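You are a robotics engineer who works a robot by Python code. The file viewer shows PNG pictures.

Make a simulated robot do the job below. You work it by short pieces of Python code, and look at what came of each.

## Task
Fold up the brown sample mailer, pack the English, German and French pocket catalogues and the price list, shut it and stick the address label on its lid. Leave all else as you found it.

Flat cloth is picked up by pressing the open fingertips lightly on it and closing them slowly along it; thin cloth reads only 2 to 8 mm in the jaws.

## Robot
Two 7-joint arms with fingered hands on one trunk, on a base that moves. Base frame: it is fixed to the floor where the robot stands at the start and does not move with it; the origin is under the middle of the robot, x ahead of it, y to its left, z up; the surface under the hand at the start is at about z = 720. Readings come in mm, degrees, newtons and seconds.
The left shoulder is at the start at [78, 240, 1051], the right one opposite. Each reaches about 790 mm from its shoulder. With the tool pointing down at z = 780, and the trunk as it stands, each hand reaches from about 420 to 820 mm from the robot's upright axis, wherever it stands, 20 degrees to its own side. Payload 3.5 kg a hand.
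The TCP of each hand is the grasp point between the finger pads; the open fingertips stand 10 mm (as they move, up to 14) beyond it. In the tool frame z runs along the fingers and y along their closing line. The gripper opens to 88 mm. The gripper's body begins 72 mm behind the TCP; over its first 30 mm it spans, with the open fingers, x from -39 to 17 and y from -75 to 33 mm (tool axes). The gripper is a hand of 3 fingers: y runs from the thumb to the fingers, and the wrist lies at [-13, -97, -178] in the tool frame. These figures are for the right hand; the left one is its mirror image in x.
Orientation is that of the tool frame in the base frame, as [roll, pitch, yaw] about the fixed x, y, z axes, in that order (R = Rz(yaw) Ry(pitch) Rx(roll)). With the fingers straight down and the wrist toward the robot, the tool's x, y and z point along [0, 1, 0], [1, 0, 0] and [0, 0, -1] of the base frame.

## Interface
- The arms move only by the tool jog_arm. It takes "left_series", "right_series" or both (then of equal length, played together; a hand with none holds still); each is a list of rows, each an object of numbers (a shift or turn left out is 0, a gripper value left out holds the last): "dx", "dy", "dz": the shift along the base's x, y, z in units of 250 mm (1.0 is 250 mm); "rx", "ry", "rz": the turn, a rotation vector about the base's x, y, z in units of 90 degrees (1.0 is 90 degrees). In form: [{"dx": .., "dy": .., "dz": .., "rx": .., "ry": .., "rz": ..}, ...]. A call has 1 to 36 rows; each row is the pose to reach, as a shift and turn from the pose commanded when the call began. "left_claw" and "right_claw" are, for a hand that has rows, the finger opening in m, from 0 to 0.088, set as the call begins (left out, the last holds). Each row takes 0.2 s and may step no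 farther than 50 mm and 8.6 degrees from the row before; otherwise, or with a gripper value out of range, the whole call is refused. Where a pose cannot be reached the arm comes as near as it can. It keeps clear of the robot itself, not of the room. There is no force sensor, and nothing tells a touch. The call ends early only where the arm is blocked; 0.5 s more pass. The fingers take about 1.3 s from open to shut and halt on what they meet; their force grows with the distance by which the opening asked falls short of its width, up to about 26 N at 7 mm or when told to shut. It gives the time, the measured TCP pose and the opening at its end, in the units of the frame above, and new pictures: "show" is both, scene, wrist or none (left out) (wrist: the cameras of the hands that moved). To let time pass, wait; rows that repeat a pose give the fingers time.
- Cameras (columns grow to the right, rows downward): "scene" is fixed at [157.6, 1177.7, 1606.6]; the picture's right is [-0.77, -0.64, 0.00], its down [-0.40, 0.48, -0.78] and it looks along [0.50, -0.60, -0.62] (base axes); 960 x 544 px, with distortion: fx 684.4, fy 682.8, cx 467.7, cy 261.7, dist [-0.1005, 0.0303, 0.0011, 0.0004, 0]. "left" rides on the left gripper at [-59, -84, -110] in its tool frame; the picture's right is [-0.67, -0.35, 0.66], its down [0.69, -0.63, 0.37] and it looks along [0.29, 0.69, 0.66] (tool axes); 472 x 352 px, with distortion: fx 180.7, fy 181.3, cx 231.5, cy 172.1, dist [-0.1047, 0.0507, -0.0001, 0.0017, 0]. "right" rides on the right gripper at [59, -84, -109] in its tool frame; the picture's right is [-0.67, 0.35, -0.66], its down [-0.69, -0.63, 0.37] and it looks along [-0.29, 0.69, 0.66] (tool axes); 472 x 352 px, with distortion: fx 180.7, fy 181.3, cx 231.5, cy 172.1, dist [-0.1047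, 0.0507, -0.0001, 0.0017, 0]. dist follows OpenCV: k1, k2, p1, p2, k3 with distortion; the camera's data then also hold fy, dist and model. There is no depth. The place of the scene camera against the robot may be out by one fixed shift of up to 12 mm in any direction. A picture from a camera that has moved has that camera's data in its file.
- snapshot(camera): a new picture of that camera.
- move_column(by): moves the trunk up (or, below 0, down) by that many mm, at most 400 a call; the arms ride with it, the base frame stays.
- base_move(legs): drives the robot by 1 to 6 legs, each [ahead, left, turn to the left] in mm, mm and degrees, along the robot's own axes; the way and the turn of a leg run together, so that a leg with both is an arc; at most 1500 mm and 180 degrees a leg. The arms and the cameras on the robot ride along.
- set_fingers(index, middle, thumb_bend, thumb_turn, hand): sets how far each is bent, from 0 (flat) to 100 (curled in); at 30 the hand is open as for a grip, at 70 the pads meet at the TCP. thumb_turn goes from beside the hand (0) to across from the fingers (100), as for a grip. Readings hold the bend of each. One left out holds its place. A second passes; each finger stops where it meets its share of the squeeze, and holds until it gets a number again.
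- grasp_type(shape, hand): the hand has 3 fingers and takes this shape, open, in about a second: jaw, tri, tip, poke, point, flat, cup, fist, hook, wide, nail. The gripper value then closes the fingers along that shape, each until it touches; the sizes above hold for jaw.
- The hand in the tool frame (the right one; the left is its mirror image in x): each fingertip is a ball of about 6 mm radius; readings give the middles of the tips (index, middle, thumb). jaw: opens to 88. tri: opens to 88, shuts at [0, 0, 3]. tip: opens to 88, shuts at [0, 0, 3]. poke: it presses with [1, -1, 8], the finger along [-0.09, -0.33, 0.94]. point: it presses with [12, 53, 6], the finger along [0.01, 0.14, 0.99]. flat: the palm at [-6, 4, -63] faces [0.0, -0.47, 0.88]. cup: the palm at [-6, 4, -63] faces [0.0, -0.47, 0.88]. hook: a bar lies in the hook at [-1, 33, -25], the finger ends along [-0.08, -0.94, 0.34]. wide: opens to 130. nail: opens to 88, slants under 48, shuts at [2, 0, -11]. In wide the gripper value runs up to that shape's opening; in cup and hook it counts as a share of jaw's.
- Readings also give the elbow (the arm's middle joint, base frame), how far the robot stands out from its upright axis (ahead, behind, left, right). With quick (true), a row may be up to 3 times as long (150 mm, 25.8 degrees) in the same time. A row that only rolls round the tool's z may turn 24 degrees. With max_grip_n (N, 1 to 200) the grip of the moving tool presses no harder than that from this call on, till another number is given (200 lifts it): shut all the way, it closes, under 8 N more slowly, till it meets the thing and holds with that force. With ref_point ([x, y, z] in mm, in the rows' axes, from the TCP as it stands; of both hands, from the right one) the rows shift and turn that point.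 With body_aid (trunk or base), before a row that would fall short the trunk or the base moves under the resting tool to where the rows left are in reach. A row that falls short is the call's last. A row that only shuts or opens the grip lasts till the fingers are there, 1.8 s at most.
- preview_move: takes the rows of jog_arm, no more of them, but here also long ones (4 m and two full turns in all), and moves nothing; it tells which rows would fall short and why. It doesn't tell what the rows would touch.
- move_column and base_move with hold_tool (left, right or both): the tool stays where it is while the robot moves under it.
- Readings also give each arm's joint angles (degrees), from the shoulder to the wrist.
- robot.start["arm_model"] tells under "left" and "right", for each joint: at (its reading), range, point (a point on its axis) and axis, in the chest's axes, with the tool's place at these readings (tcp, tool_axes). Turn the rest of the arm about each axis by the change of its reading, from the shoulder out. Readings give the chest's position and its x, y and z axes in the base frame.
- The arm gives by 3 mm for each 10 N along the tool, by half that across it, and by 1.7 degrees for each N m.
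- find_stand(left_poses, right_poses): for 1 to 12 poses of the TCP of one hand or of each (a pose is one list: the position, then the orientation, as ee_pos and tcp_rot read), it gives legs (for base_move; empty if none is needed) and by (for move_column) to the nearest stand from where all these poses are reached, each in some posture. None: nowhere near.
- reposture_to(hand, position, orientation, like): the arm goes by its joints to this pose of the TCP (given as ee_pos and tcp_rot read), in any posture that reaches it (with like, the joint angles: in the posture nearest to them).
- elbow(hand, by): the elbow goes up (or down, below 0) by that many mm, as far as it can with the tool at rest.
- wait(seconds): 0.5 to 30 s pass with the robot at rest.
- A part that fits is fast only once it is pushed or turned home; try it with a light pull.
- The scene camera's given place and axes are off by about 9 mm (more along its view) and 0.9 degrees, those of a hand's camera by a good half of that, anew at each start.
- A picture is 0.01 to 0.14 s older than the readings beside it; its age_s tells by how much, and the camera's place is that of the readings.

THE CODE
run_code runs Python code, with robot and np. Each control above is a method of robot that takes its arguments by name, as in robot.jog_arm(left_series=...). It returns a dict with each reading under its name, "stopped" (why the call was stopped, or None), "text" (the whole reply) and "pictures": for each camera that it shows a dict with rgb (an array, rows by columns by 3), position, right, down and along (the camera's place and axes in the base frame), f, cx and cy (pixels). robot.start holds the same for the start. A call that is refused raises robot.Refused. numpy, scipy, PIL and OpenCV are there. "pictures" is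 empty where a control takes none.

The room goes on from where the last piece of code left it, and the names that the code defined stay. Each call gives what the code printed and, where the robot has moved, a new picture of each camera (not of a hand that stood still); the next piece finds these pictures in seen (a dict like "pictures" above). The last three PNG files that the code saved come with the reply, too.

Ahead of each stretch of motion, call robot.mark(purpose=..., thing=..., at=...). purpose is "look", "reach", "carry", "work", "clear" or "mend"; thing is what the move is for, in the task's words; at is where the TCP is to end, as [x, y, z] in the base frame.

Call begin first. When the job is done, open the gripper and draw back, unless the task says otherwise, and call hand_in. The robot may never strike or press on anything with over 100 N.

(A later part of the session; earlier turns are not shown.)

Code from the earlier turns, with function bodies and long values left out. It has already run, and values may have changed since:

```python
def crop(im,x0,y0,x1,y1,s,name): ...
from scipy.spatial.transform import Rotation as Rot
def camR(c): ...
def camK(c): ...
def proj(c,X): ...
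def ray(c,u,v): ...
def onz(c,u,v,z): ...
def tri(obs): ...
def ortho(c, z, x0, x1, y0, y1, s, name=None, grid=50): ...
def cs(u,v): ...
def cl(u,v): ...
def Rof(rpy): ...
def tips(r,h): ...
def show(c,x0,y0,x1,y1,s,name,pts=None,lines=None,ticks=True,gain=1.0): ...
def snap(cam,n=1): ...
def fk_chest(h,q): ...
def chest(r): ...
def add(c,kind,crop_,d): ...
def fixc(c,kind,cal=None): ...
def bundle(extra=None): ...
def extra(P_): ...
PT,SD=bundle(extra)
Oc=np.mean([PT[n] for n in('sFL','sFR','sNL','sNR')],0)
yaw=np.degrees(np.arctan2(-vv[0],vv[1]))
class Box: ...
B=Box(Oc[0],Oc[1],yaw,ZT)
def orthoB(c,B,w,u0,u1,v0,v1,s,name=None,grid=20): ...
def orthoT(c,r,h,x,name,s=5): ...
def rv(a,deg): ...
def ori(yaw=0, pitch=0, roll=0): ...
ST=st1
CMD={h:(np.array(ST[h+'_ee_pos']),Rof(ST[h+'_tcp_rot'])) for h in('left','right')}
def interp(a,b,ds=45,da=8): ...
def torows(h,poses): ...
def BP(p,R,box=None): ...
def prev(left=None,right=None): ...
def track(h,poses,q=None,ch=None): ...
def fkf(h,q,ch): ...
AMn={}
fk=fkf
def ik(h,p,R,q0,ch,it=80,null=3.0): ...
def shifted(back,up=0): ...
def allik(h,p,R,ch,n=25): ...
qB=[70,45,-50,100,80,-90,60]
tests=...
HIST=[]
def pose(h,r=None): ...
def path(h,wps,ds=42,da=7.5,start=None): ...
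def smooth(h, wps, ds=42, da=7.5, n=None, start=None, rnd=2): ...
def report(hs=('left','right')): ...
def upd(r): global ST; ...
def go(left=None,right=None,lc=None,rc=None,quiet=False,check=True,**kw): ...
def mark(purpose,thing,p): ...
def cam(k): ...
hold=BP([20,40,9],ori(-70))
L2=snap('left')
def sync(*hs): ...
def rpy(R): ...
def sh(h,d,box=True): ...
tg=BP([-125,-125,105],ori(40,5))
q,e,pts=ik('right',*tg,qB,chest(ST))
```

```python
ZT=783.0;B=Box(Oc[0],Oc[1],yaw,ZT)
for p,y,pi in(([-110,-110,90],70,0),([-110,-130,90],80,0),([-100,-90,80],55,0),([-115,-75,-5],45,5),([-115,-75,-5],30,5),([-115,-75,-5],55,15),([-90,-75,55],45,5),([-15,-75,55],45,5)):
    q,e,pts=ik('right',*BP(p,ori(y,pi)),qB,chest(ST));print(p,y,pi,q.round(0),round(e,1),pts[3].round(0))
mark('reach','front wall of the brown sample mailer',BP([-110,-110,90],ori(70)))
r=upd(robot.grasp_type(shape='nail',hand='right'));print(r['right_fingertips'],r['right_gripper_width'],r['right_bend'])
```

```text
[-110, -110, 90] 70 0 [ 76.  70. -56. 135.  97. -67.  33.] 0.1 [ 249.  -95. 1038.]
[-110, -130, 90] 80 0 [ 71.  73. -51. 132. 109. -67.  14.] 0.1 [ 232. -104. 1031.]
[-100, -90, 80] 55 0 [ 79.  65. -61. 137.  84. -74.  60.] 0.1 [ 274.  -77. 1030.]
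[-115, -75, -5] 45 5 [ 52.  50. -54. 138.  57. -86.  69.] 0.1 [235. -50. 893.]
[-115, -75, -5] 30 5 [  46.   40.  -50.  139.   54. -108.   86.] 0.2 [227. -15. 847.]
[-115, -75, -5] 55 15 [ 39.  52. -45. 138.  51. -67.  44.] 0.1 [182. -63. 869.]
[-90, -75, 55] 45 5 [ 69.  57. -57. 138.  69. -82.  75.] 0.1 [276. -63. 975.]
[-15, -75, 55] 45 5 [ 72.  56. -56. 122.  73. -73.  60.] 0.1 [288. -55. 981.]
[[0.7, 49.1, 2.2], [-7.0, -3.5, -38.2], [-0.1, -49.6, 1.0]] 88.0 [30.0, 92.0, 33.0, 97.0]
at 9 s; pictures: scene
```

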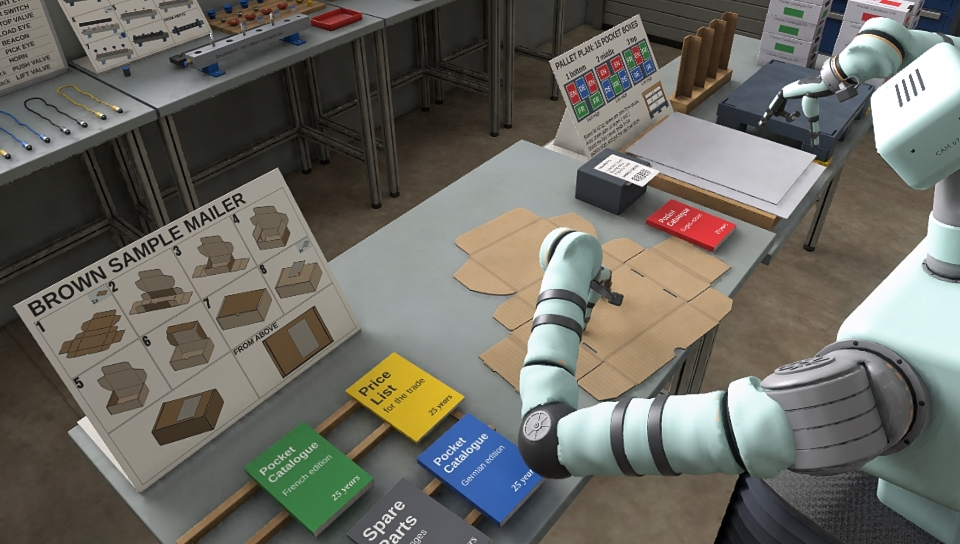

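```python
tg=BP([-110,-135,95],ori(70,0));q1,e,_=ik('right',*tg,qB,chest(ST));print(q1.round(0),e)
q0=np.array(ST['right_joint angles'])
for t in np.linspace(0,1,11):
    p,R,pts,_=fk('right',q0+(q1-q0)*t,chest(ST));print(p.round(0),R[:,2].round(2),pts[5].round(0),pts[3].round(0))
```

```text
[ 73.  76. -52. 136. 102. -65.  27.] 0.06992947426922075
[ 405.   26. 1037.] [-0.  0. -1.] [ 308.   30. 1215.] [  69. -121. 1162.]
[ 404.  117. 1032.] [-0.07  0.46 -0.88] [ 320.   39. 1199.] [  87. -124. 1156.]
[ 399.  193. 1057.] [-0.14  0.83 -0.54] [ 331.   49. 1182.] [ 105. -126. 1148.]
[ 405.  241. 1101.] [-0.09  0.99 -0.05] [ 340.   60. 1166.] [ 123. -127. 1139.]
[ 428.  256. 1141.] [0.14 0.91 0.38] [ 347.   71. 1149.] [ 140. -127. 1129.]
[ 467.  248. 1155.] [0.49 0.66 0.57] [ 353.   82. 1133.] [ 156. -127. 1117.]
[ 507.  230. 1131.] [0.83 0.35 0.43] [ 358.   94. 1116.] [ 172. -125. 1105.]
[ 529.  216. 1073.] [0.99 0.1  0.02] [ 361.  105. 1100.] [ 186. -123. 1091.]
[518. 213. 997.] [ 0.88 -0.01 -0.48] [ 362.  118. 1085.] [ 200. -119. 1076.]
[472. 221. 926.] [ 0.51 -0.03 -0.86] [ 362.  130. 1070.] [ 212. -115. 1060.]
[400. 232. 878.] [-0.  0. -1.] [ 361.  143. 1056.] [ 223. -109. 1044.]
at 9 s; pictures: none, as the robot has not moved
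```

```python
mark('reach','front wall of the brown sample mailer',tg)
try:
    r=upd(robot.reposture_to(hand='right',position=tg[0].tolist(),orientation=rpy(tg[1]),like=q1.tolist()))
    CMD['right']=tg;report();print(r['right_elbow'])
except robot.Refused as e: print('refused',e)
```

```text
left tcp [19.  37.4  9.9] err [ 1.4 -0.4  2.7] [-0.5 -0.1 -0.1] open 88.1 tips [[30.7, -10.8, 8.7], [45.4, -8.0, 7.5], [1.8, 84.2, 8.5]] q [61.0, 39.0, -38.0, 99.0, 94.0, -84.0, 8.0]
right tcp [-109.9 -135.2   95.9] err [ 0.1 -0.2  0.9] [-0.3 -0.1  0. ] open 88.0 tips [[-92.6, -88.6, 93.9], [-104.0, -140.1, 134.6], [-126.7, -181.8, 95.1]] q [73.0, 76.0, -53.0, 137.0, 102.0, -65.0, 28.0]
[223.9, -107.6, 1049.4]
at 14 s; pictures: scene, right
```

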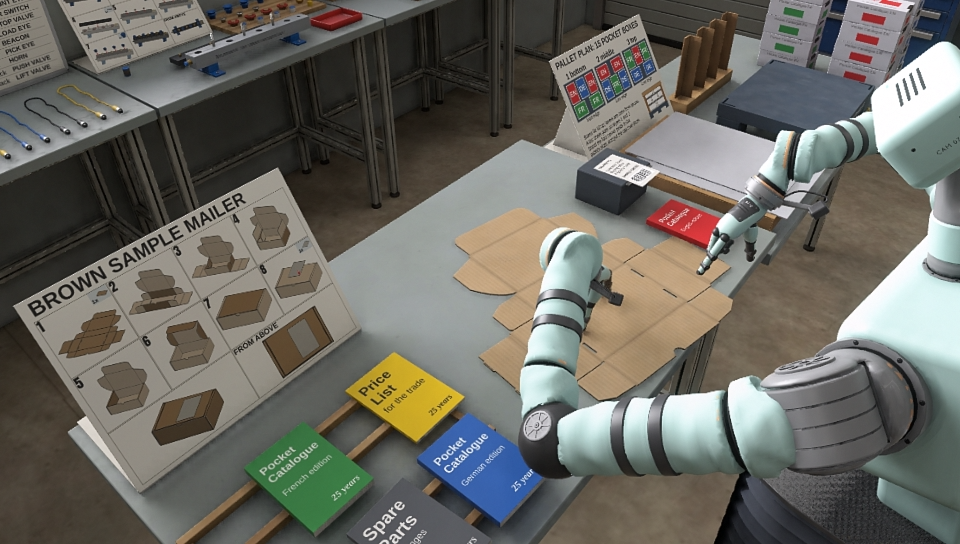

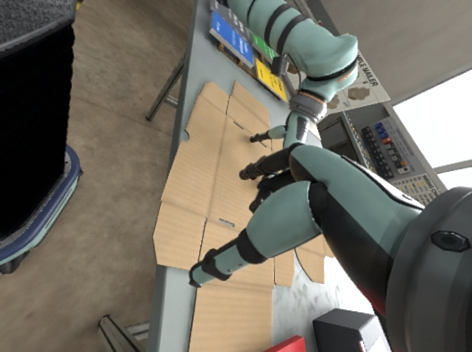

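```python
tg=BP([-132,-85,32],ori(40,10))
mark('reach','front wall of the brown sample mailer',tg)
go(right=smooth('right',[tg],n=6),rc=44)
print(ST['right_fingertips'],ST['right_bend'],ST['right_elbow'])
R2=snap('right');st3=ST
show(fixc(R2,'right'),60,60,400,352,4,'a.png',pts=[PT[n] for n in PT]+list(tips(ST,'right')),gain=1.3)
show(cam('scene'),660,220,830,370,7,'b.png',pts=tips(ST,'right'),gain=1.3);
```

```text
PREVIEW right hand would fall short: row 4, 5, 6 (row 4: joint 4 at its end (1 is at the shoulder); short by 6.0 mm and 2.0 degrees; the last pose is in reach with the trunk moved by 50.0 mm; with body_aid the robot looks for a place from which the rows are in reach)
right fingertips at the last pose, as now bent (base frame): [[430.0, 309.0, 822.0], [383.0, 275.0, 853.0], [345.0, 262.0, 805.0]]
Traceback (most recent call last):
  File "code23", line 4, in <module>
    go(right=smooth('right',[tg],n=6),rc=44)
    ~~^^^^^^^^^^^^^^^^^^^^^^^^^^^^^^^^^^^^^^
  File "code18", line 44, in go
    if not t.startswith('every row is in reach'): print('PREVIEW',t); raise RuntimeError('not in reach')
                                                                      ^^^^^^^^^^^^^^^^^^^^^^^^^^^^^^^^^^
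RuntimeError: not in reach
at 14 s; pictures: scene
```

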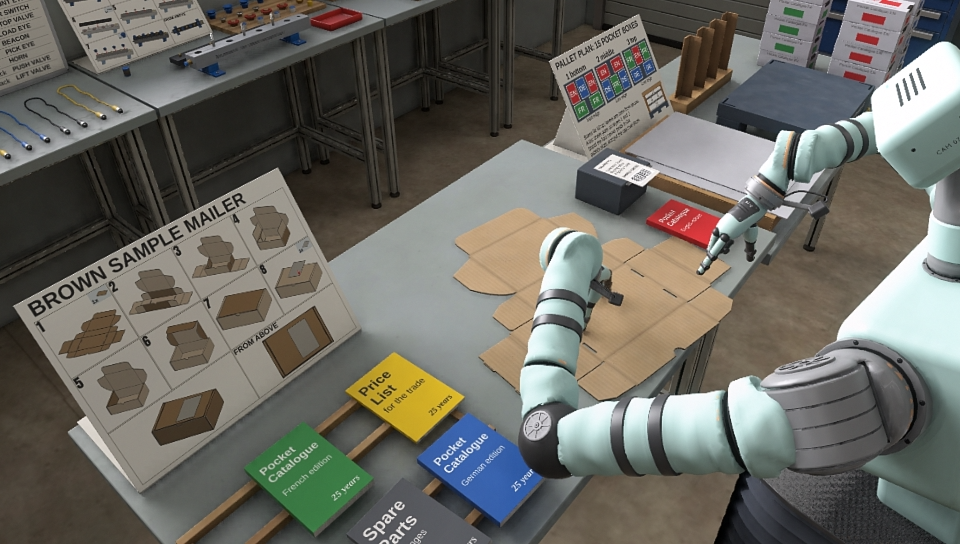

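```python
for h,p,y,pi in(('left',[183,132,5],-35,10),('left',[200,130,5],-45,10),('right',[-132,-85,32],40,10),('right',[-125,-80,-10],35,15),('right',[-110,-80,40],35,15)):
    q,e,pts=ik(h,*BP(p,ori(y,pi)),qB,shifted(60));print(p,y,pi,q.round(0),round(e,1),pts[3].round(0))
mark('reach','front wall of the brown sample mailer',tg)
r=upd(robot.base_move(legs=[[-60,0,0]],hold_tool='both'));report();print(r['robot x, y, heading'],r['chest position'])
```

```text
[183, 132, 5] -35 10 [ 75.  23. -14.  41.  71. -64. -13.] 0.1 [386. 628. 938.]
[200, 130, 5] -45 10 [ 86.  17.  11.  16.  62. -66. -40.] 11.3 [ 405.  587. 1022.]
[-132, -85, 32] 40 10 [ 54.  53. -49. 136.  57. -83.  71.] 0.1 [181. -49. 916.]
[-125, -80, -10] 35 15 [ 36.  39. -40. 133.  41. -83.  59.] 0.1 [122.  -5. 825.]
[-110, -80, 40] 35 15 [ 49.  47. -43. 134.  51. -86.  71.] 0.1 [173. -31. 883.]
left tcp [20.  36.7  9.7] err [ 2.4 -1.1  2.5] [-0.5 -0.2 -0.2] open 88.2 tips [[31.7, -11.5, 8.5], [45.7, -5.5, 6.8], [2.9, 83.6, 8.3]] q [67.0, 34.0, -37.0, 82.0, 98.0, -84.0, -3.0]
right tcp [-109.1 -135.8   95.3] err [ 0.9 -0.8  0.3] [-0.3 -0.1 -0.1] open 88.0 tips [[-91.8, -89.3, 93.3], [-103.3, -140.8, 134.0], [-126.0, -182.5, 94.5]] q [75.0, 71.0, -53.0, 123.0, 107.0, -67.0, 18.0]
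[-38.3, 425.3, -9.6] [12.1, 414.0, 1054.5]
at 16 s; pictures: scene
```

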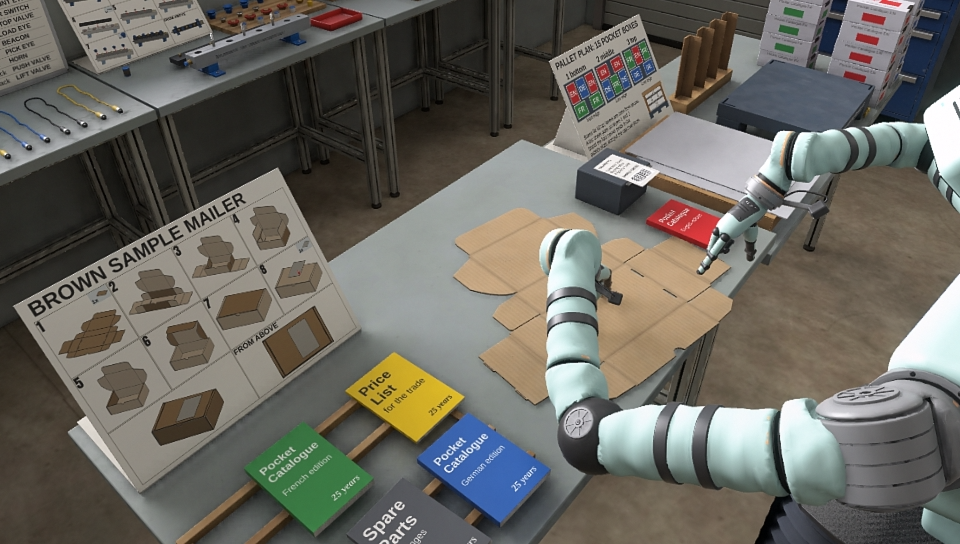

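```python
sync('right')
go(right=smooth('right',[tg],n=6),rc=44)
print(ST['right_fingertips'],ST['right_bend'],ST['right_elbow'])
R2=snap('right');st3=ST
show(fixc(R2,'right'),60,60,400,352,4,'a.png',pts=[PT[n] for n in PT]+list(tips(ST,'right')),gain=1.3)
show(cam('scene'),660,220,830,370,7,'b.png',pts=tips(ST,'right'),gain=1.3);
```

```text
right tcp [-131.2  -85.    30.5] err [ 0.8  0.  -1.5] [0.4 0.  0.2] open 44.4 tips [[-112.1, -69.0, 45.7], [-133.7, -97.2, 69.5], [-154.3, -105.1, 36.3]] q [62.0, 58.0, -57.0, 137.0, 55.0, -78.0, 76.0]
[[-0.1, 27.2, -10.5], [-7.5, -2.7, -40.2], [-0.4, -29.1, -11.1]] [57.0, 93.0, 38.0, 100.0] [194.2, -60.1, 953.2]
at 17 s; pictures: scene, right, a.png, b.png
```

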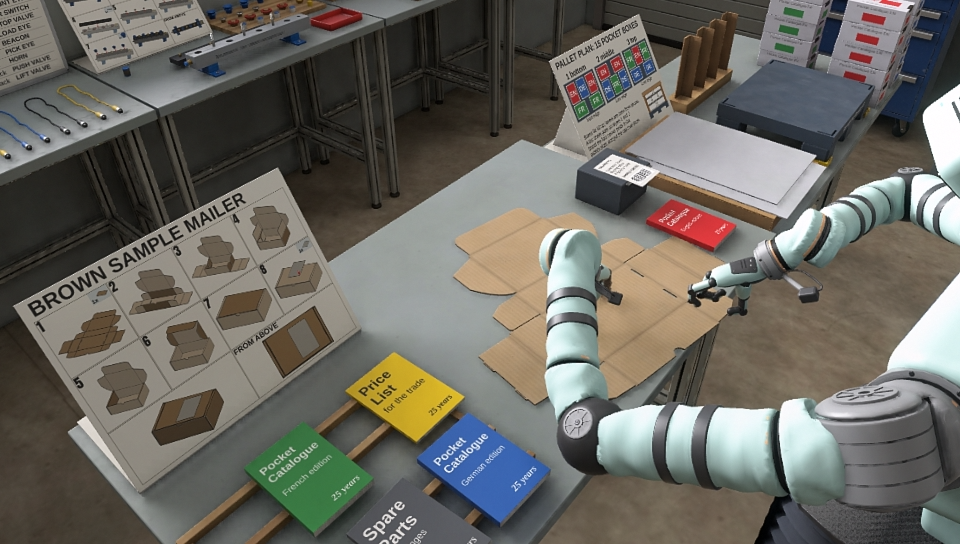

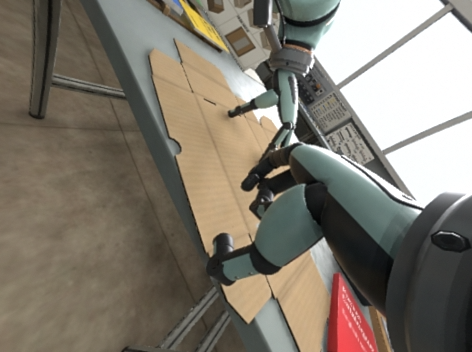

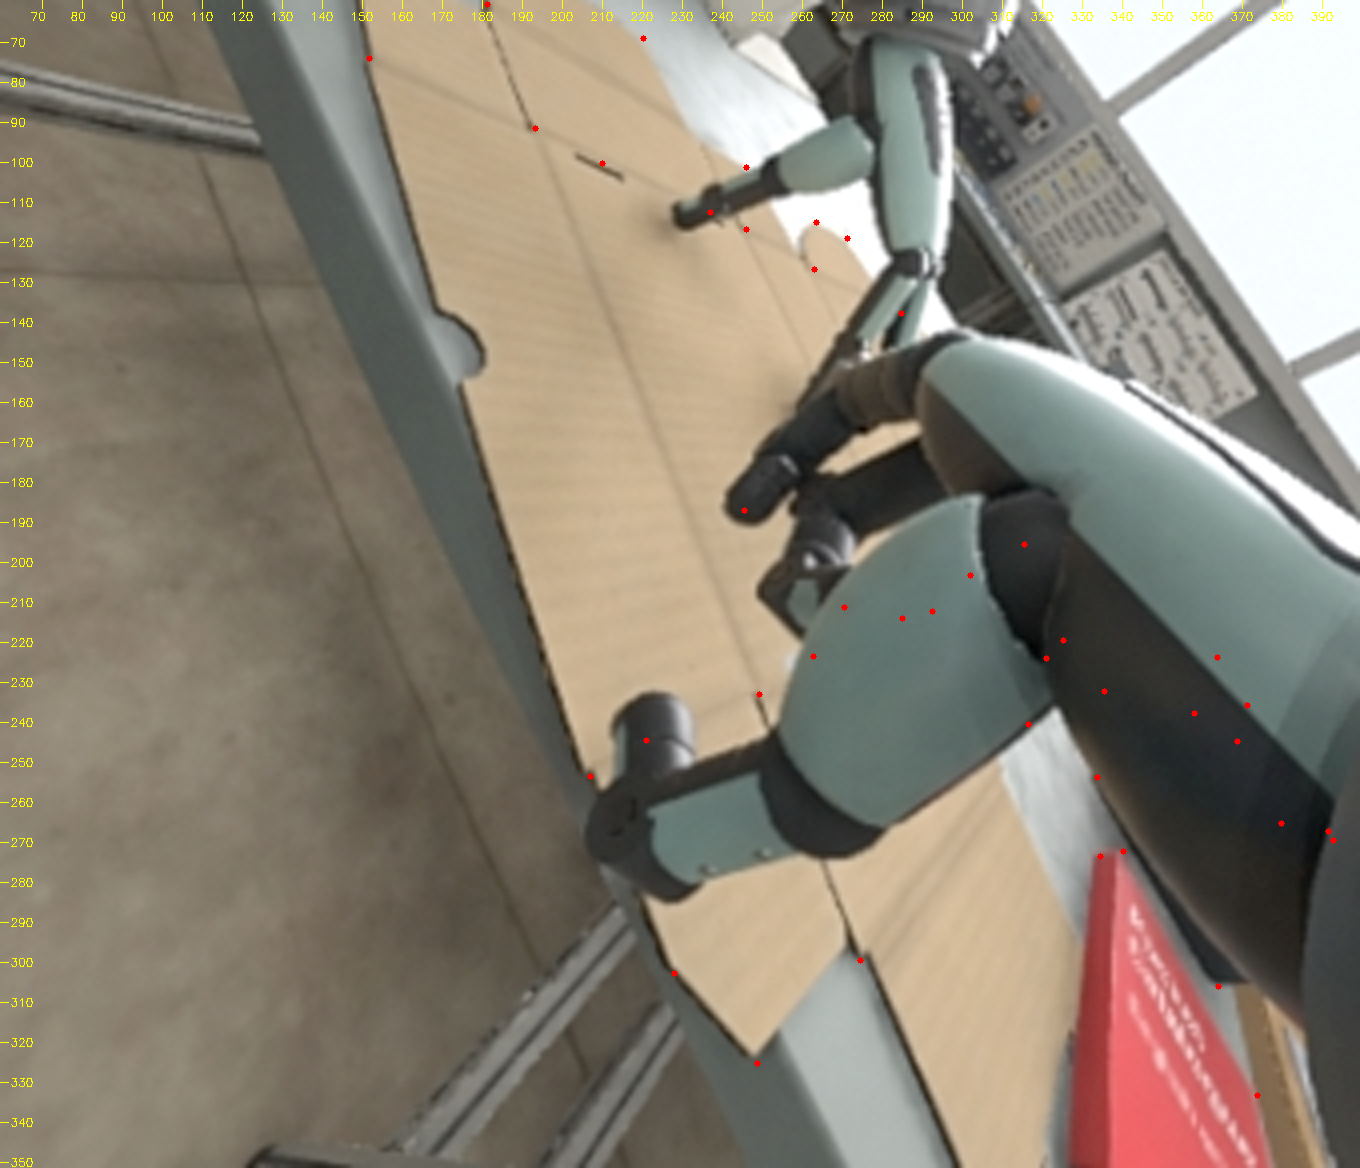

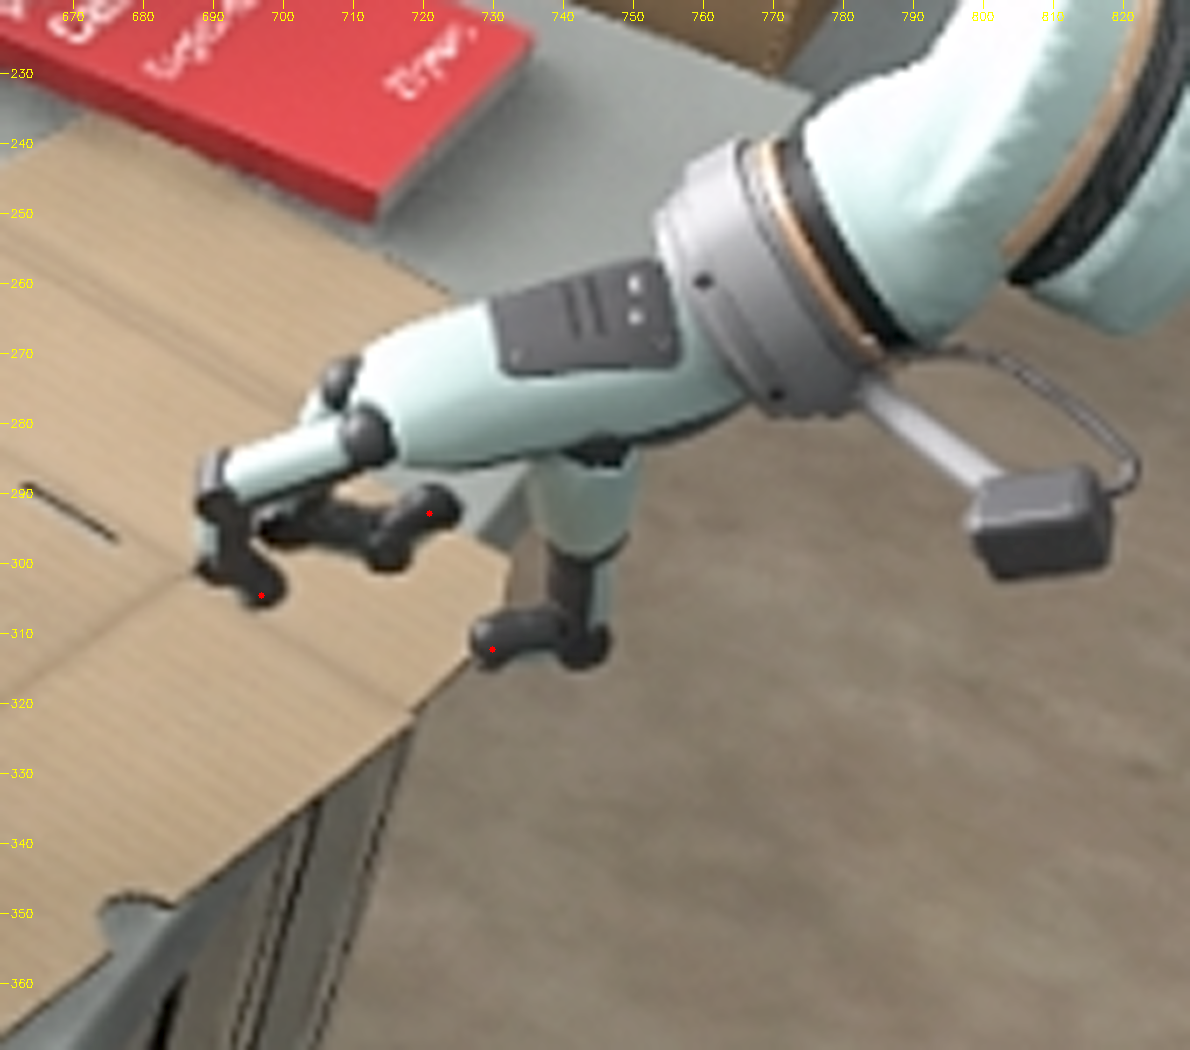

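```python
S3=cam('scene');R2c=fixc(R2,'right')
p,R=pose('right')
def tl(X): return ((X-p)@R).round(1)
sc=lambda u,v:((u+.5)/7-.5+660,(v+.5)/7-.5+220)
rc=lambda u,v:((u+.5)/4-.5+60,(v+.5)/4-.5+60)
for n,a,b in(('tip',(494,644),(652,728)),('IP',(583,642),(648,845)),('MCP',(590,545),(820,800)),('itip',(261,588),(748,500)),('iDIP',(220,562),(790,445)),('iPIP',(218,485),(850,395))):
    X,res=tri([(S3,*sc(*a)),(R2c,*rc(*b))]);print(n,tl(X),res)
orthoT(S3,ST,'right',0,'a.png',4)
orthoB(R2c,B,2,-190,-40,-200,60,5,'b.png',grid=10);
```

```text
tip [  1.4 -28.2 -14.1] [array([-0., -0.]), array([-0.1,  0. ])]
IP [ -0.4 -47.  -21. ] [array([-0.2, -0.7]), array([-2.2,  0.1])]
MCP [ -4.1 -38.7 -46.8] [array([ 0.1, -0.9]), array([-2.8, -0.4])]
itip [  1.   28.2 -12.7] [array([0. , 0.3]), array([0.5, 0. ])]
iDIP [  2.6  41.2 -20.2] [array([-0. , -0.5]), array([-0.9, -0. ])]
iPIP [  1.8  48.5 -38.1] [array([-0.1,  1.2]), array([2.3, 0.1])]
at 17 s; pictures: a.png, b.png
```

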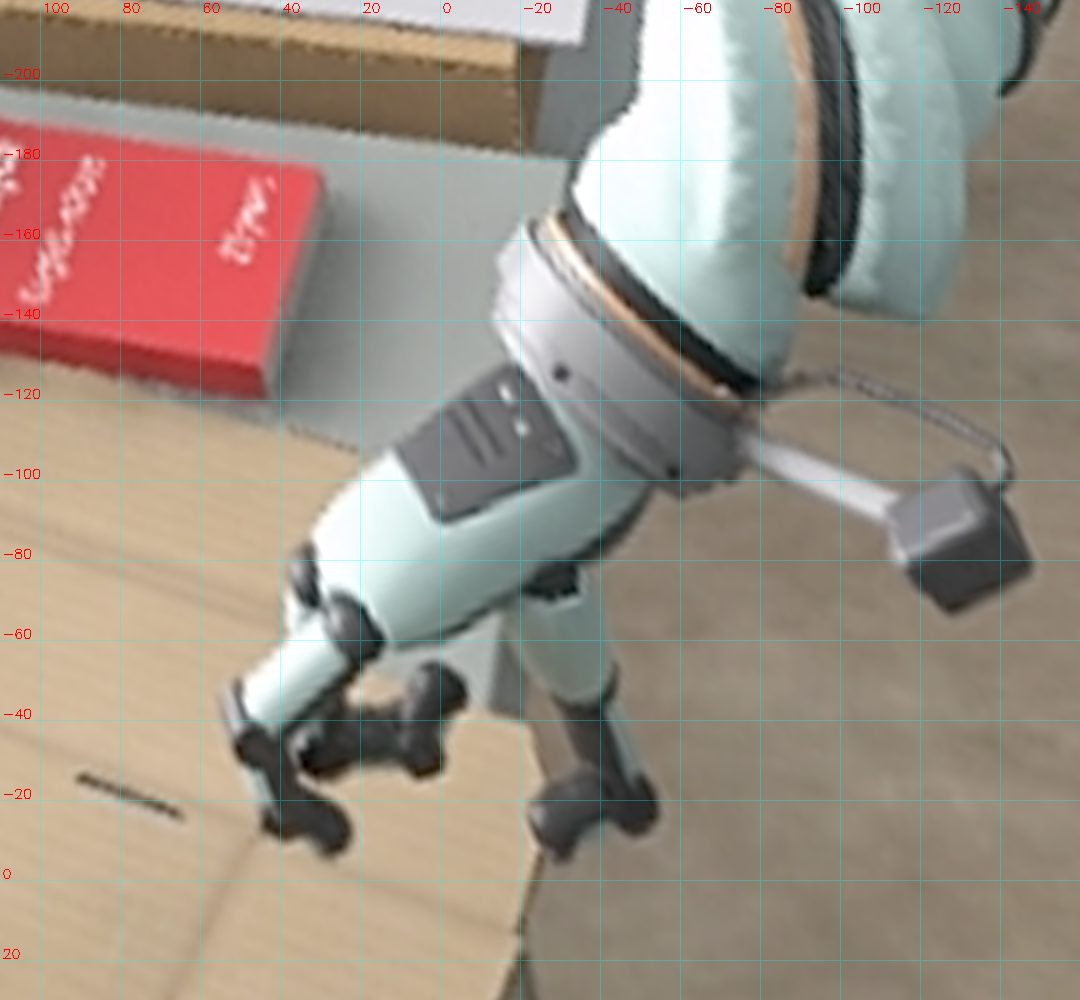

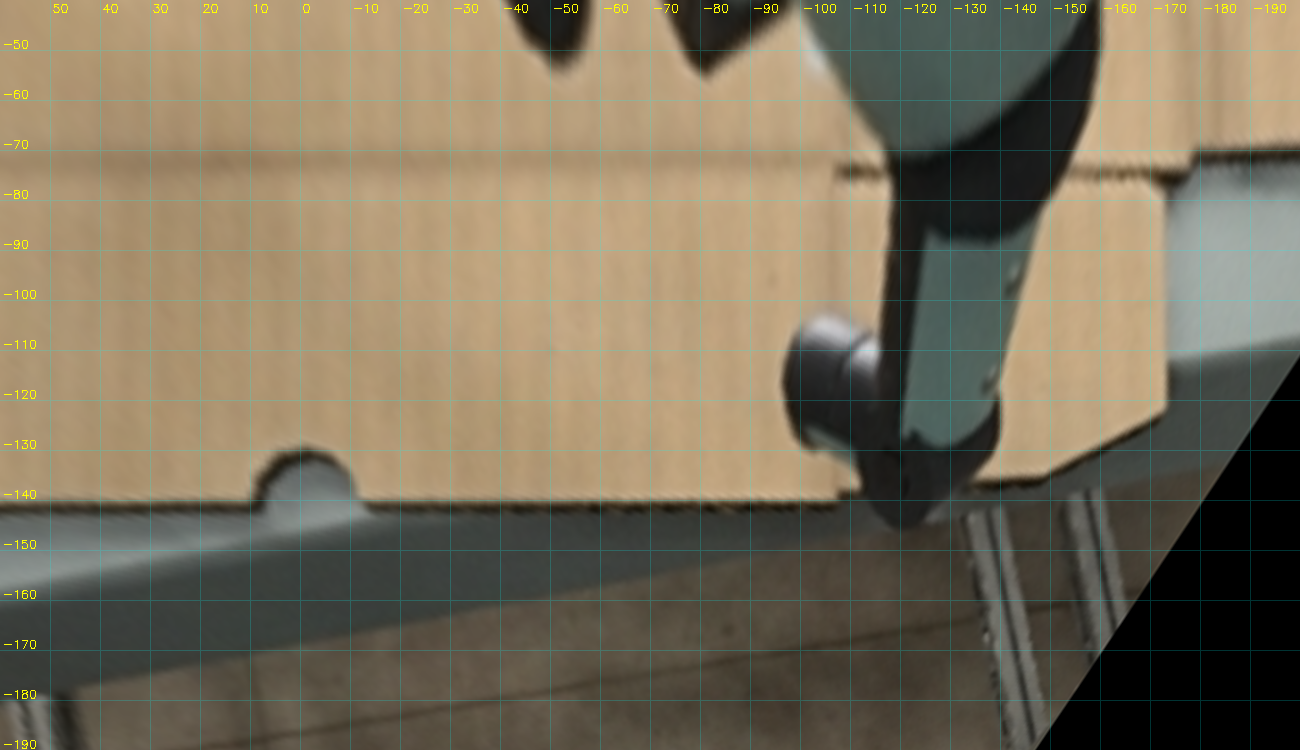

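```python
def at(h,i,p,R,box=None,tip=None):
    # pose that puts fingertip i (as now bent) at box point p
    b=box or B;Rw=b.R@R;t=np.array(ST[h+'_fingertips'][i] if tip is None else tip,float);return (b.W(p)-Rw@t,Rw)
Rf=ori(42,22)
def fw(phi,r,v=-95,off=7.5):
    a=np.radians(phi);return [-71-r*np.cos(a)-off*np.sin(a),v,1+r*np.sin(a)-off*np.cos(a)]
w1=[at('right',2,p,Rf) for p in([-153,-103,8],[-151,-102,-9],[-143,-99,-9],[-135,-96,-9],[-135,-96,-2],[-135,-96,6],fw(20,62),fw(30,60))]
w2=[at('right',2,fw(a,55 if a>55 else 58),Rf) for a in range(40,121,10)]
ps=path('right',w1[:1],30,6)+w1[1:]
print(prev(right=ps+w2))
```

```text
every row is in reach
right fingertips at the last pose, as now bent (base frame): [[511.0, 288.0, 856.0], [481.0, 261.0, 872.0], [466.0, 260.0, 835.0]]
at 17 s; pictures: scene
```

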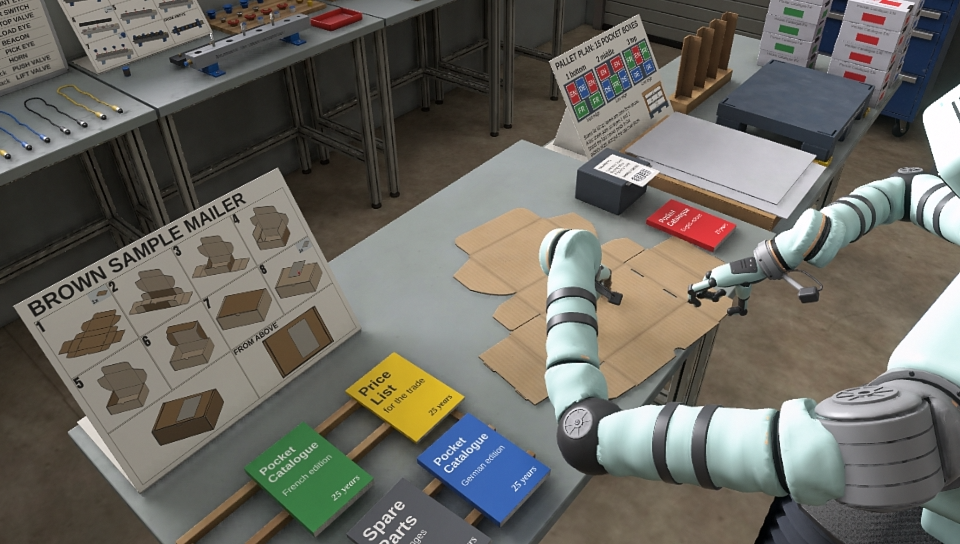

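```python
mark('work','fold up the front wall of the brown sample mailer',w1[-1])
lp=(CMD['left'][0]+B.R@[1.5,-0.7,-1.8],B.R@ori(-70,0.6))
go(left=[lp],right=ps)
print(ST['right_fingertips'],ST['left_fingertips'])
```

```text
left tcp [20.6 35.9 11.8] err [ 1.5 -1.2  6.4] [-0.4 -0.3 -0.1] open 87.8 tips [[32.3, -12.3, 11.1], [47.4, -7.5, 9.8], [4.1, 84.6, 9.2]] q [67.0, 34.0, -37.0, 82.0, 98.0, -84.0, -3.0]
right tcp [-104.7  -74.7   23.9] err [-0.9 -0.9 -1.2] [ 0.1  0.1 -0.1] open 43.6 tips [[-88.8, -60.6, 43.8], [-112.7, -92.1, 60.1], [-129.5, -95.4, 22.8]] q [54.0, 57.0, -56.0, 133.0, 35.0, -62.0, 71.0]
[[-0.1, 27.2, -10.5], [-7.5, -2.7, -40.2], [1.2, -30.3, -11.1]] [[-5.4, 49.3, 1.6], [10.4, 49.9, 3.0], [1.1, -51.4, 1.6]]
at 20 s; pictures: scene, right
```

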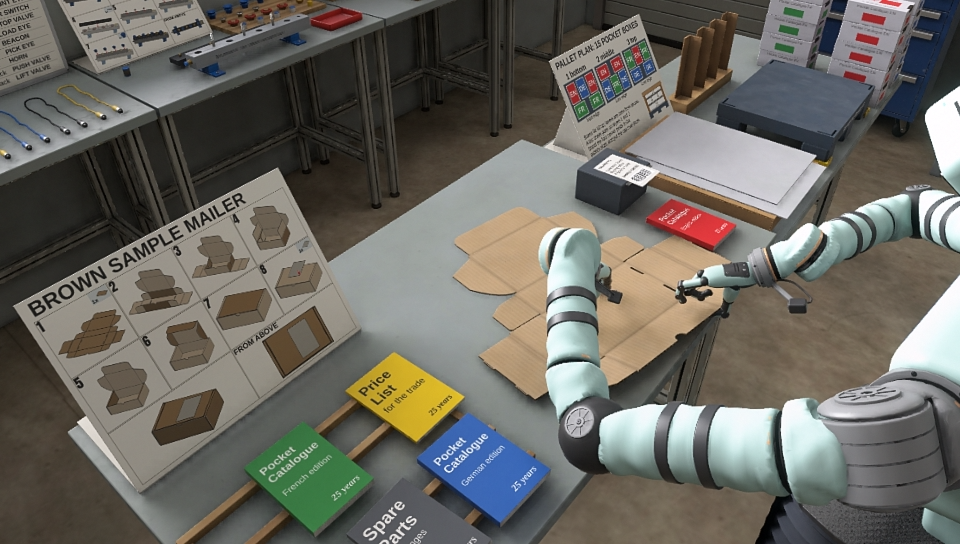

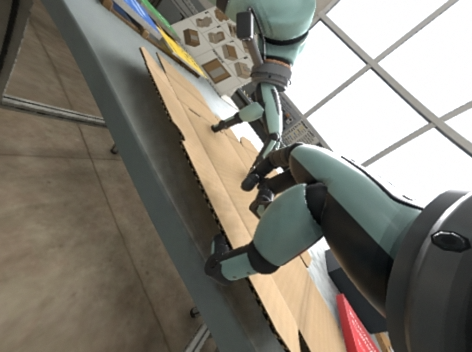

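```python
def hingeT(p,axis,deg):
    R=rv(axis,deg) if deg else np.eye(3);p=np.array(p,float);T=np.eye(4);T[:3,:3]=R;T[:3,3]=p-R@p;return T
def model(A,box=None):
    b=box or B;g=lambda k:A.get(k,0.);w=1.0
    T0=np.eye(4);T0[:3,:3]=b.R;T0[:3,3]=b.o
    T0=T0@hingeT([71,0,0],[0,1,0],g('tilt'))@hingeT([0,110,0],[-1,0,0],g('roll'));T0[2,3]+=g('dz')
    out={}
    def P_(T,pts,close=True):
        q=np.array([[u,v,w,1] for u,v in pts]+([[pts[0][0],pts[0][1],w,1]] if close else []));return (q@T.T)[:,:3]
    out['base']=P_(T0,[(-71,-110),(-71,110),(71,110),(71,-110)])
    Tf=T0@hingeT([-71,0,w],[0,1,0],g('f'));Tb=T0@hingeT([71,0,w],[0,-1,0],g('b'));Tl=Tb@hingeT([140.5,0,w],[0,-1,0],g('lid'));Tt=Tl@hingeT([278.5,0,w],[0,-1,0],g('tuck'))
    out['f']=P_(Tf,[(-71,-107),(-139.5,-107),(-139.5,107),(-71,107)]);out['b']=P_(Tb,[(71,-107),(140.5,-107),(140.5,107),(71,107)])
    out['lid']=P_(Tl,[(140.5,-99),(278.5,-99),(278.5,99),(140.5,99)]);out['tuck']=P_(Tt,[(278.5,-94),(322,-94),(335,-88),(340,-76),(340,76),(335,88),(322,94),(278.5,94)])
    for s,n in((1,'L'),(-1,'R')):
        m=lambda pts:[(u,v*s) for u,v in pts]
        out['fe'+n]=P_(Tf@hingeT([0,107*s,w],[s,0,0],g('fe'+n)),m([(-74,107),(-74,171),(-77,174),(-121,174),(-134.5,149),(-138,107)]))
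        out['be'+n]=P_(Tb@hingeT([0,107*s,w],[s,0,0],g('be'+n)),m([(74,107),(74,171),(77,174),(122,174),(134.5,149),(138,107)]))
        out['lf'+n]=P_(Tl@hingeT([0,99*s,w],[s,0,0],g('lf'+n)),m([(142,99),(146,114),(158,130),(178,146),(202,159),(251,159),(271,99)]))
        To=T0@hingeT([0,110*s,w],[s,0,0],g('o'+n));Tr=To@hingeT([0,179.5*s,w],[s,0,0],g('i'+n)/2);Ti=Tr@hingeT([0,186*s,w],[s,0,0],g('i'+n)/2)
        out['o'+n]=P_(To,m([(-72,110),(-72,179.5),(72,179.5),(72,110)]));out['i'+n]=P_(Ti,m([(-68,186),(-65,252.5),(65,252.5),(68,186)]))
        for k in(1,-1): out['s%s%d'%(n,k)]=P_(T0,m([(23*k,102),(23*k,106.5),(52.5*k,106.5),(52.5*k,102)]))
    return out
def over(c,A,name,crop_=None,s=3,box=None,only=None,gain=1.15,pts=None):
    H,W=c['rgb'].shape[:2];x0,y0,x1,y1=crop_ or (0,0,W,H);M=model(A,box)
    return show(c,x0,y0,x1,y1,s,name,lines=[M[k] for k in M if not only or k in only],gain=gain,pts=pts)
def views(A,box=None,sc=(430,130,780,430),only=None):
    global CS,CL,CR
    CS,CL,CR=cam('scene'),cam('left'),cam('right')
    over(CS,A,'a.png',sc,4,box,only);over(CL,A,'b.png',None,3,box,only);over(CR,A,'c.png',None,3,box,only)
views(dict(f=22,tilt=3))
```

```text
at 20 s; pictures: a.png, b.png, c.png
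```

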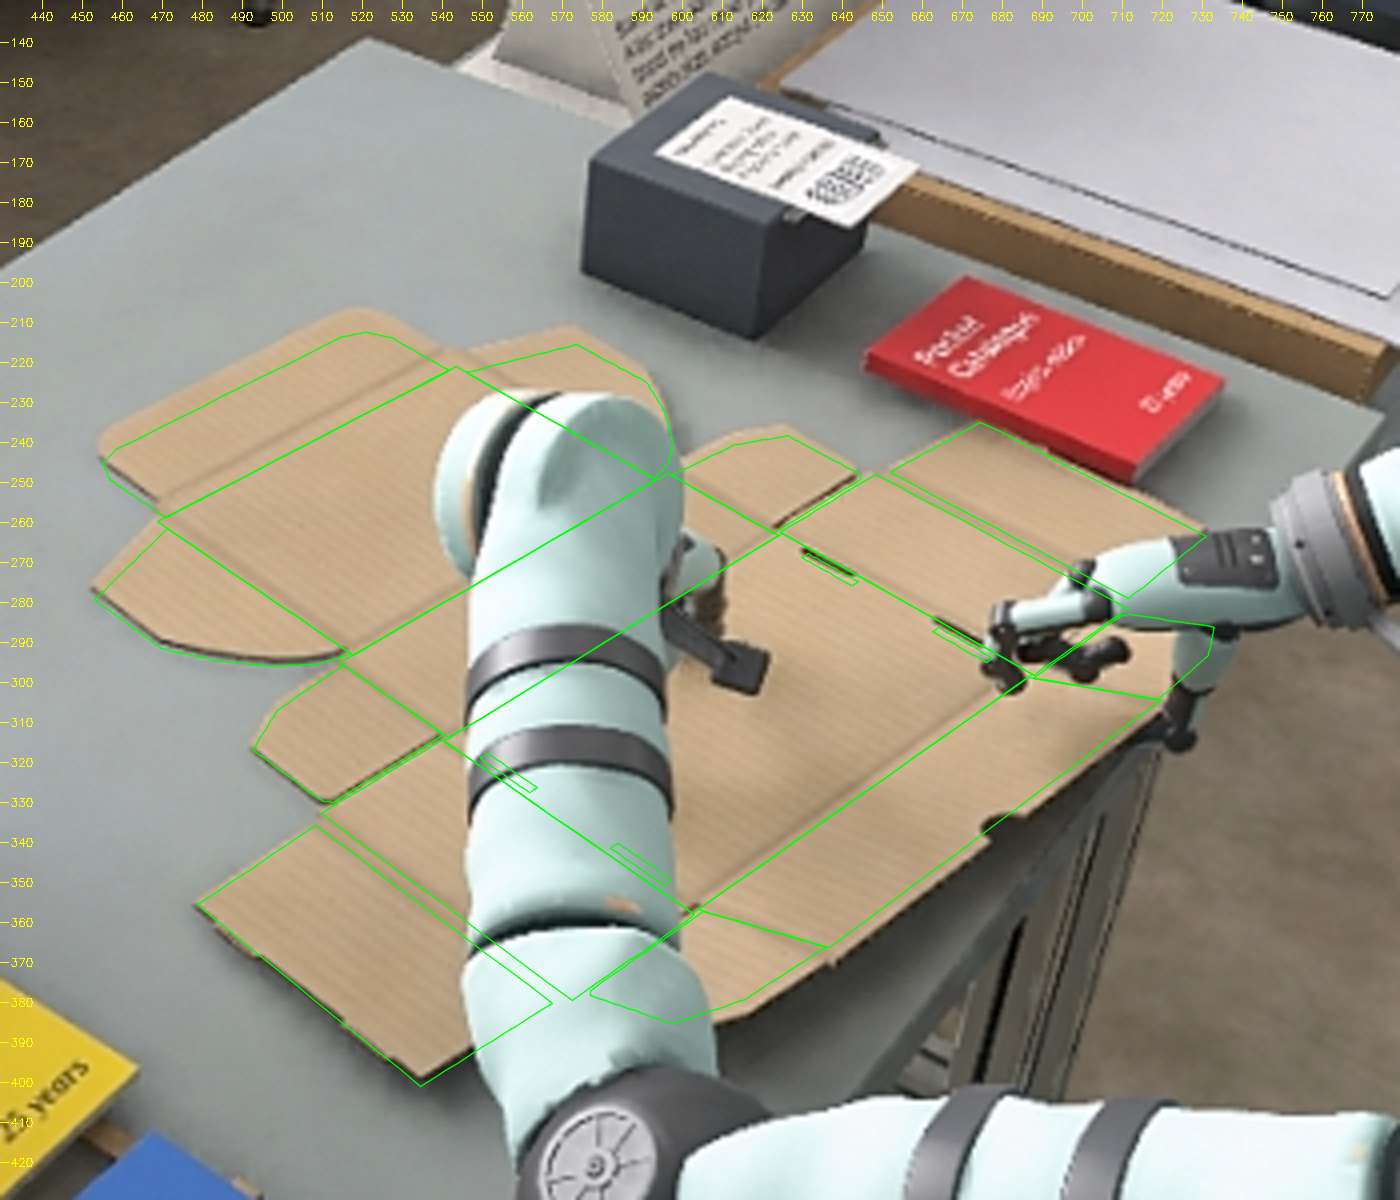

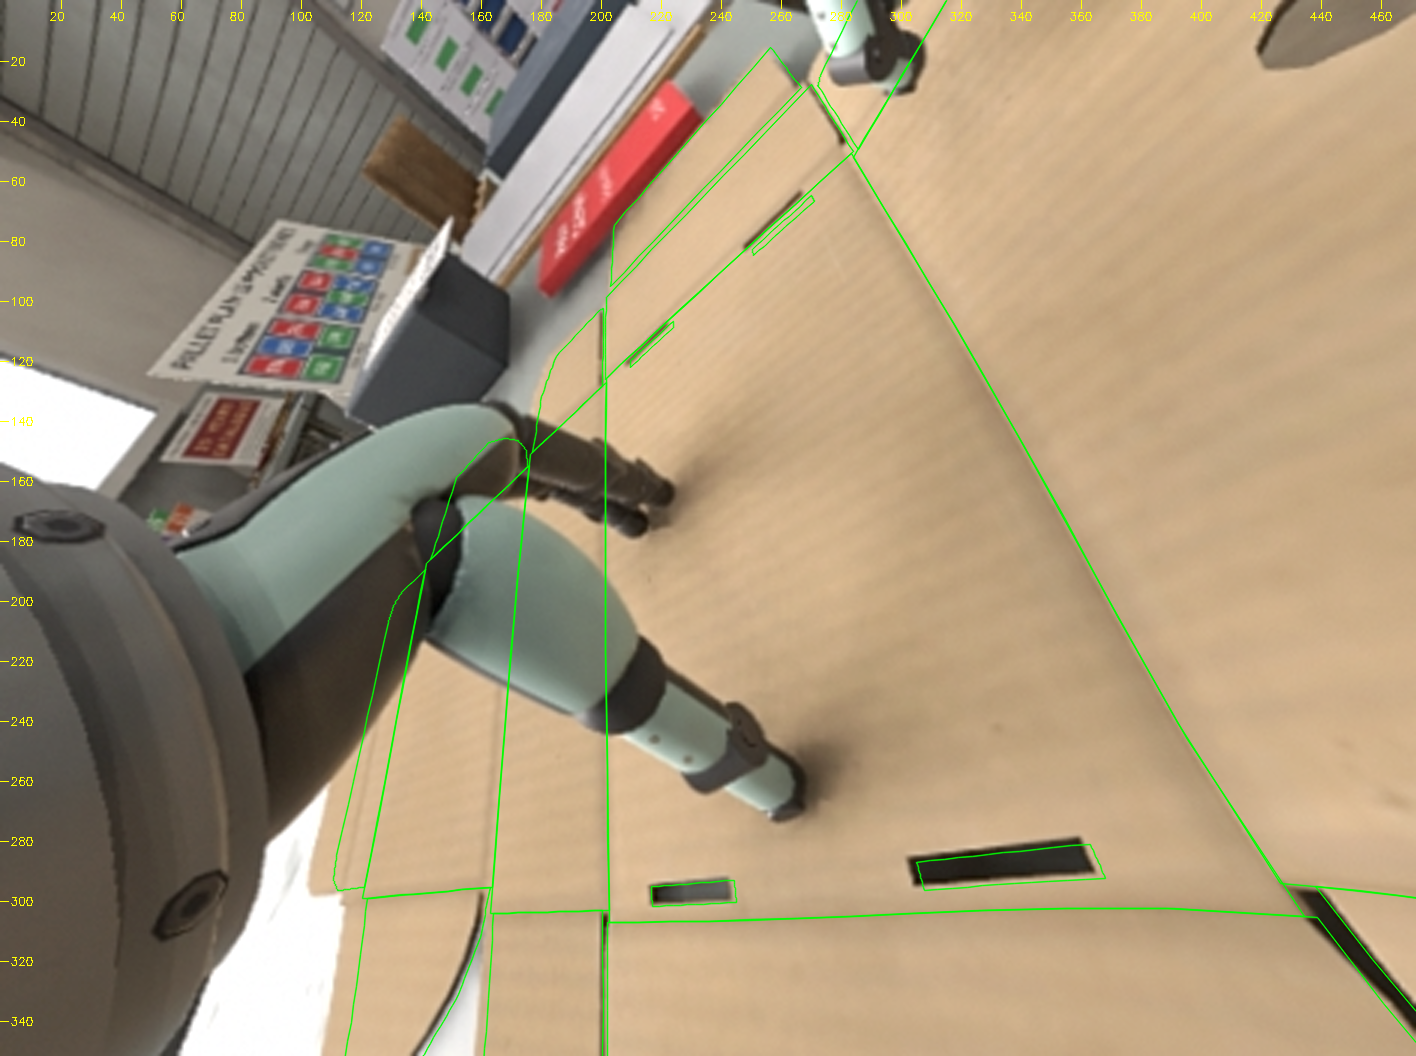

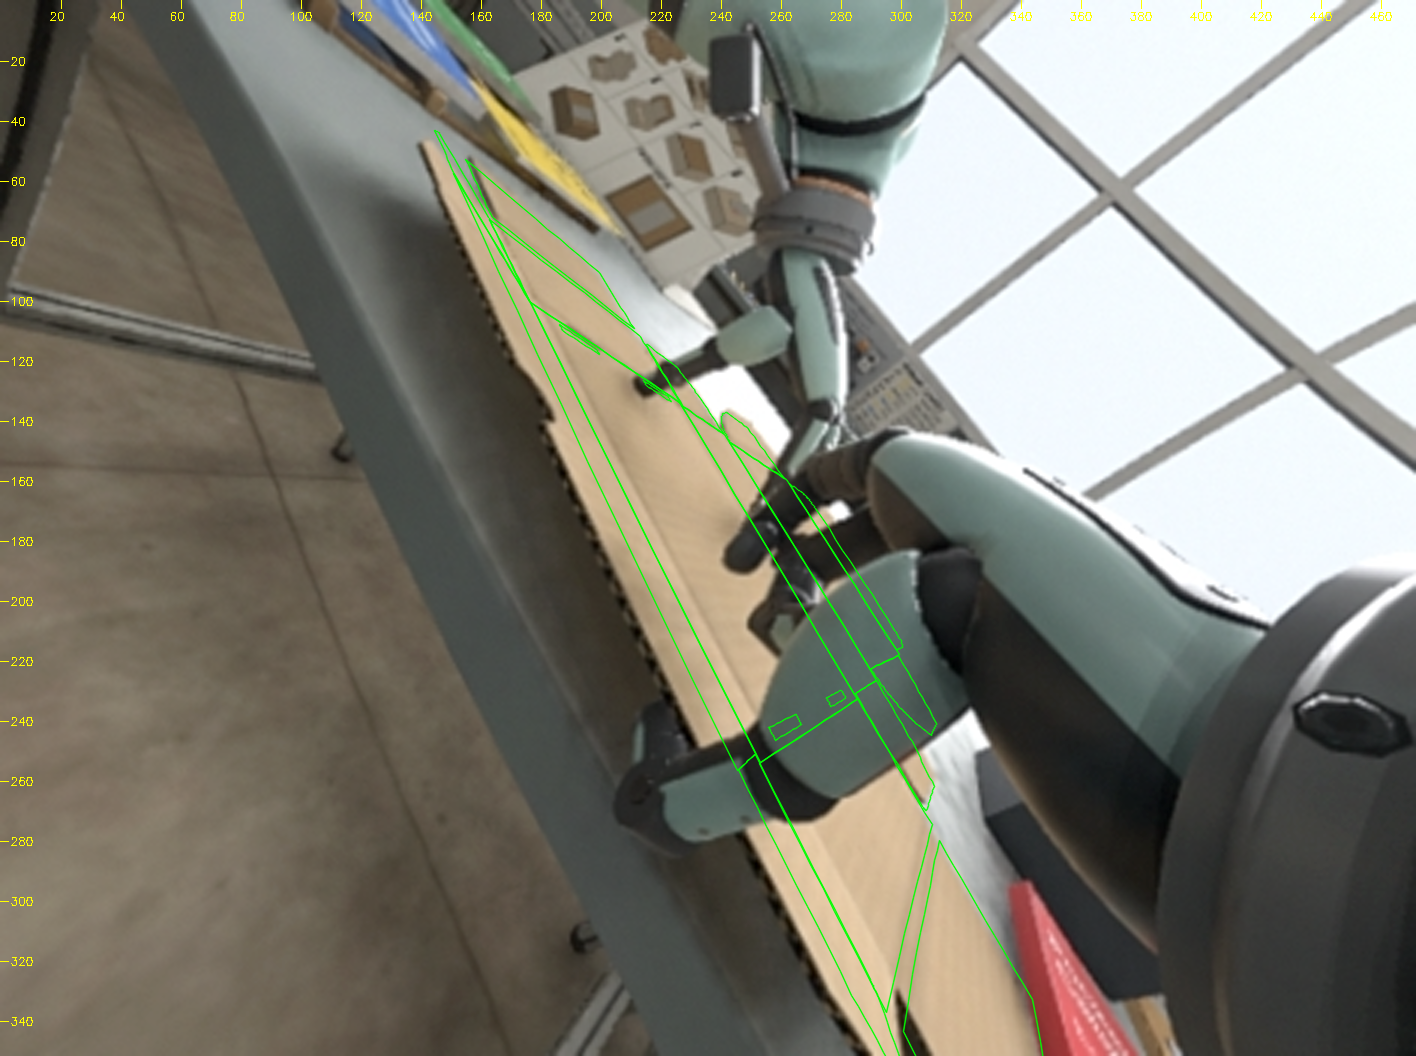

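```python
ps=[at('right',2,fw(a,r_,v),Rf,tip=[0,-29.5,-11]) for a,r_,v in((40,58,-93),(50,57,-90),(60,56,-87),(70,56,-84),(80,56,-81),(90,56,-78))]
mark('work','fold up the front wall of the brown sample mailer',ps[-1])
go(right=ps);report(['left'])
print(ST['right_fingertips'],ST['left_fingertips'])
views(dict(f=90))
```

```text
right tcp [-56.6 -58.3  56.9] err [-1.5 -1.3 -1. ] [ 0.1  0.1 -0.2] open 44.0 tips [[-40.6, -44.2, 76.8], [-64.6, -75.7, 93.1], [-79.0, -77.4, 57.6]] q [64.0, 55.0, -55.0, 125.0, 45.0, -60.0, 67.0]
left tcp [21.6 36.7 10.3] err [ 2.6 -0.5  4.9] [-0.5 -0.2 -0.4] open 83.4 tips [[33.1, -11.6, 9.6], [46.8, -8.7, 8.2], [4.8, 83.6, 7.1]] q [67.0, 34.0, -37.0, 82.0, 98.0, -84.0, -4.0]
[[-0.1, 27.2, -10.5], [-7.5, -2.7, -40.2], [0.7, -27.0, -11.7]] [[-5.4, 49.3, 1.6], [8.4, 51.1, 3.1], [-0.1, -49.9, 2.2]]
at 22 s; pictures: scene, right, left, a.png, b.png, c.png
```

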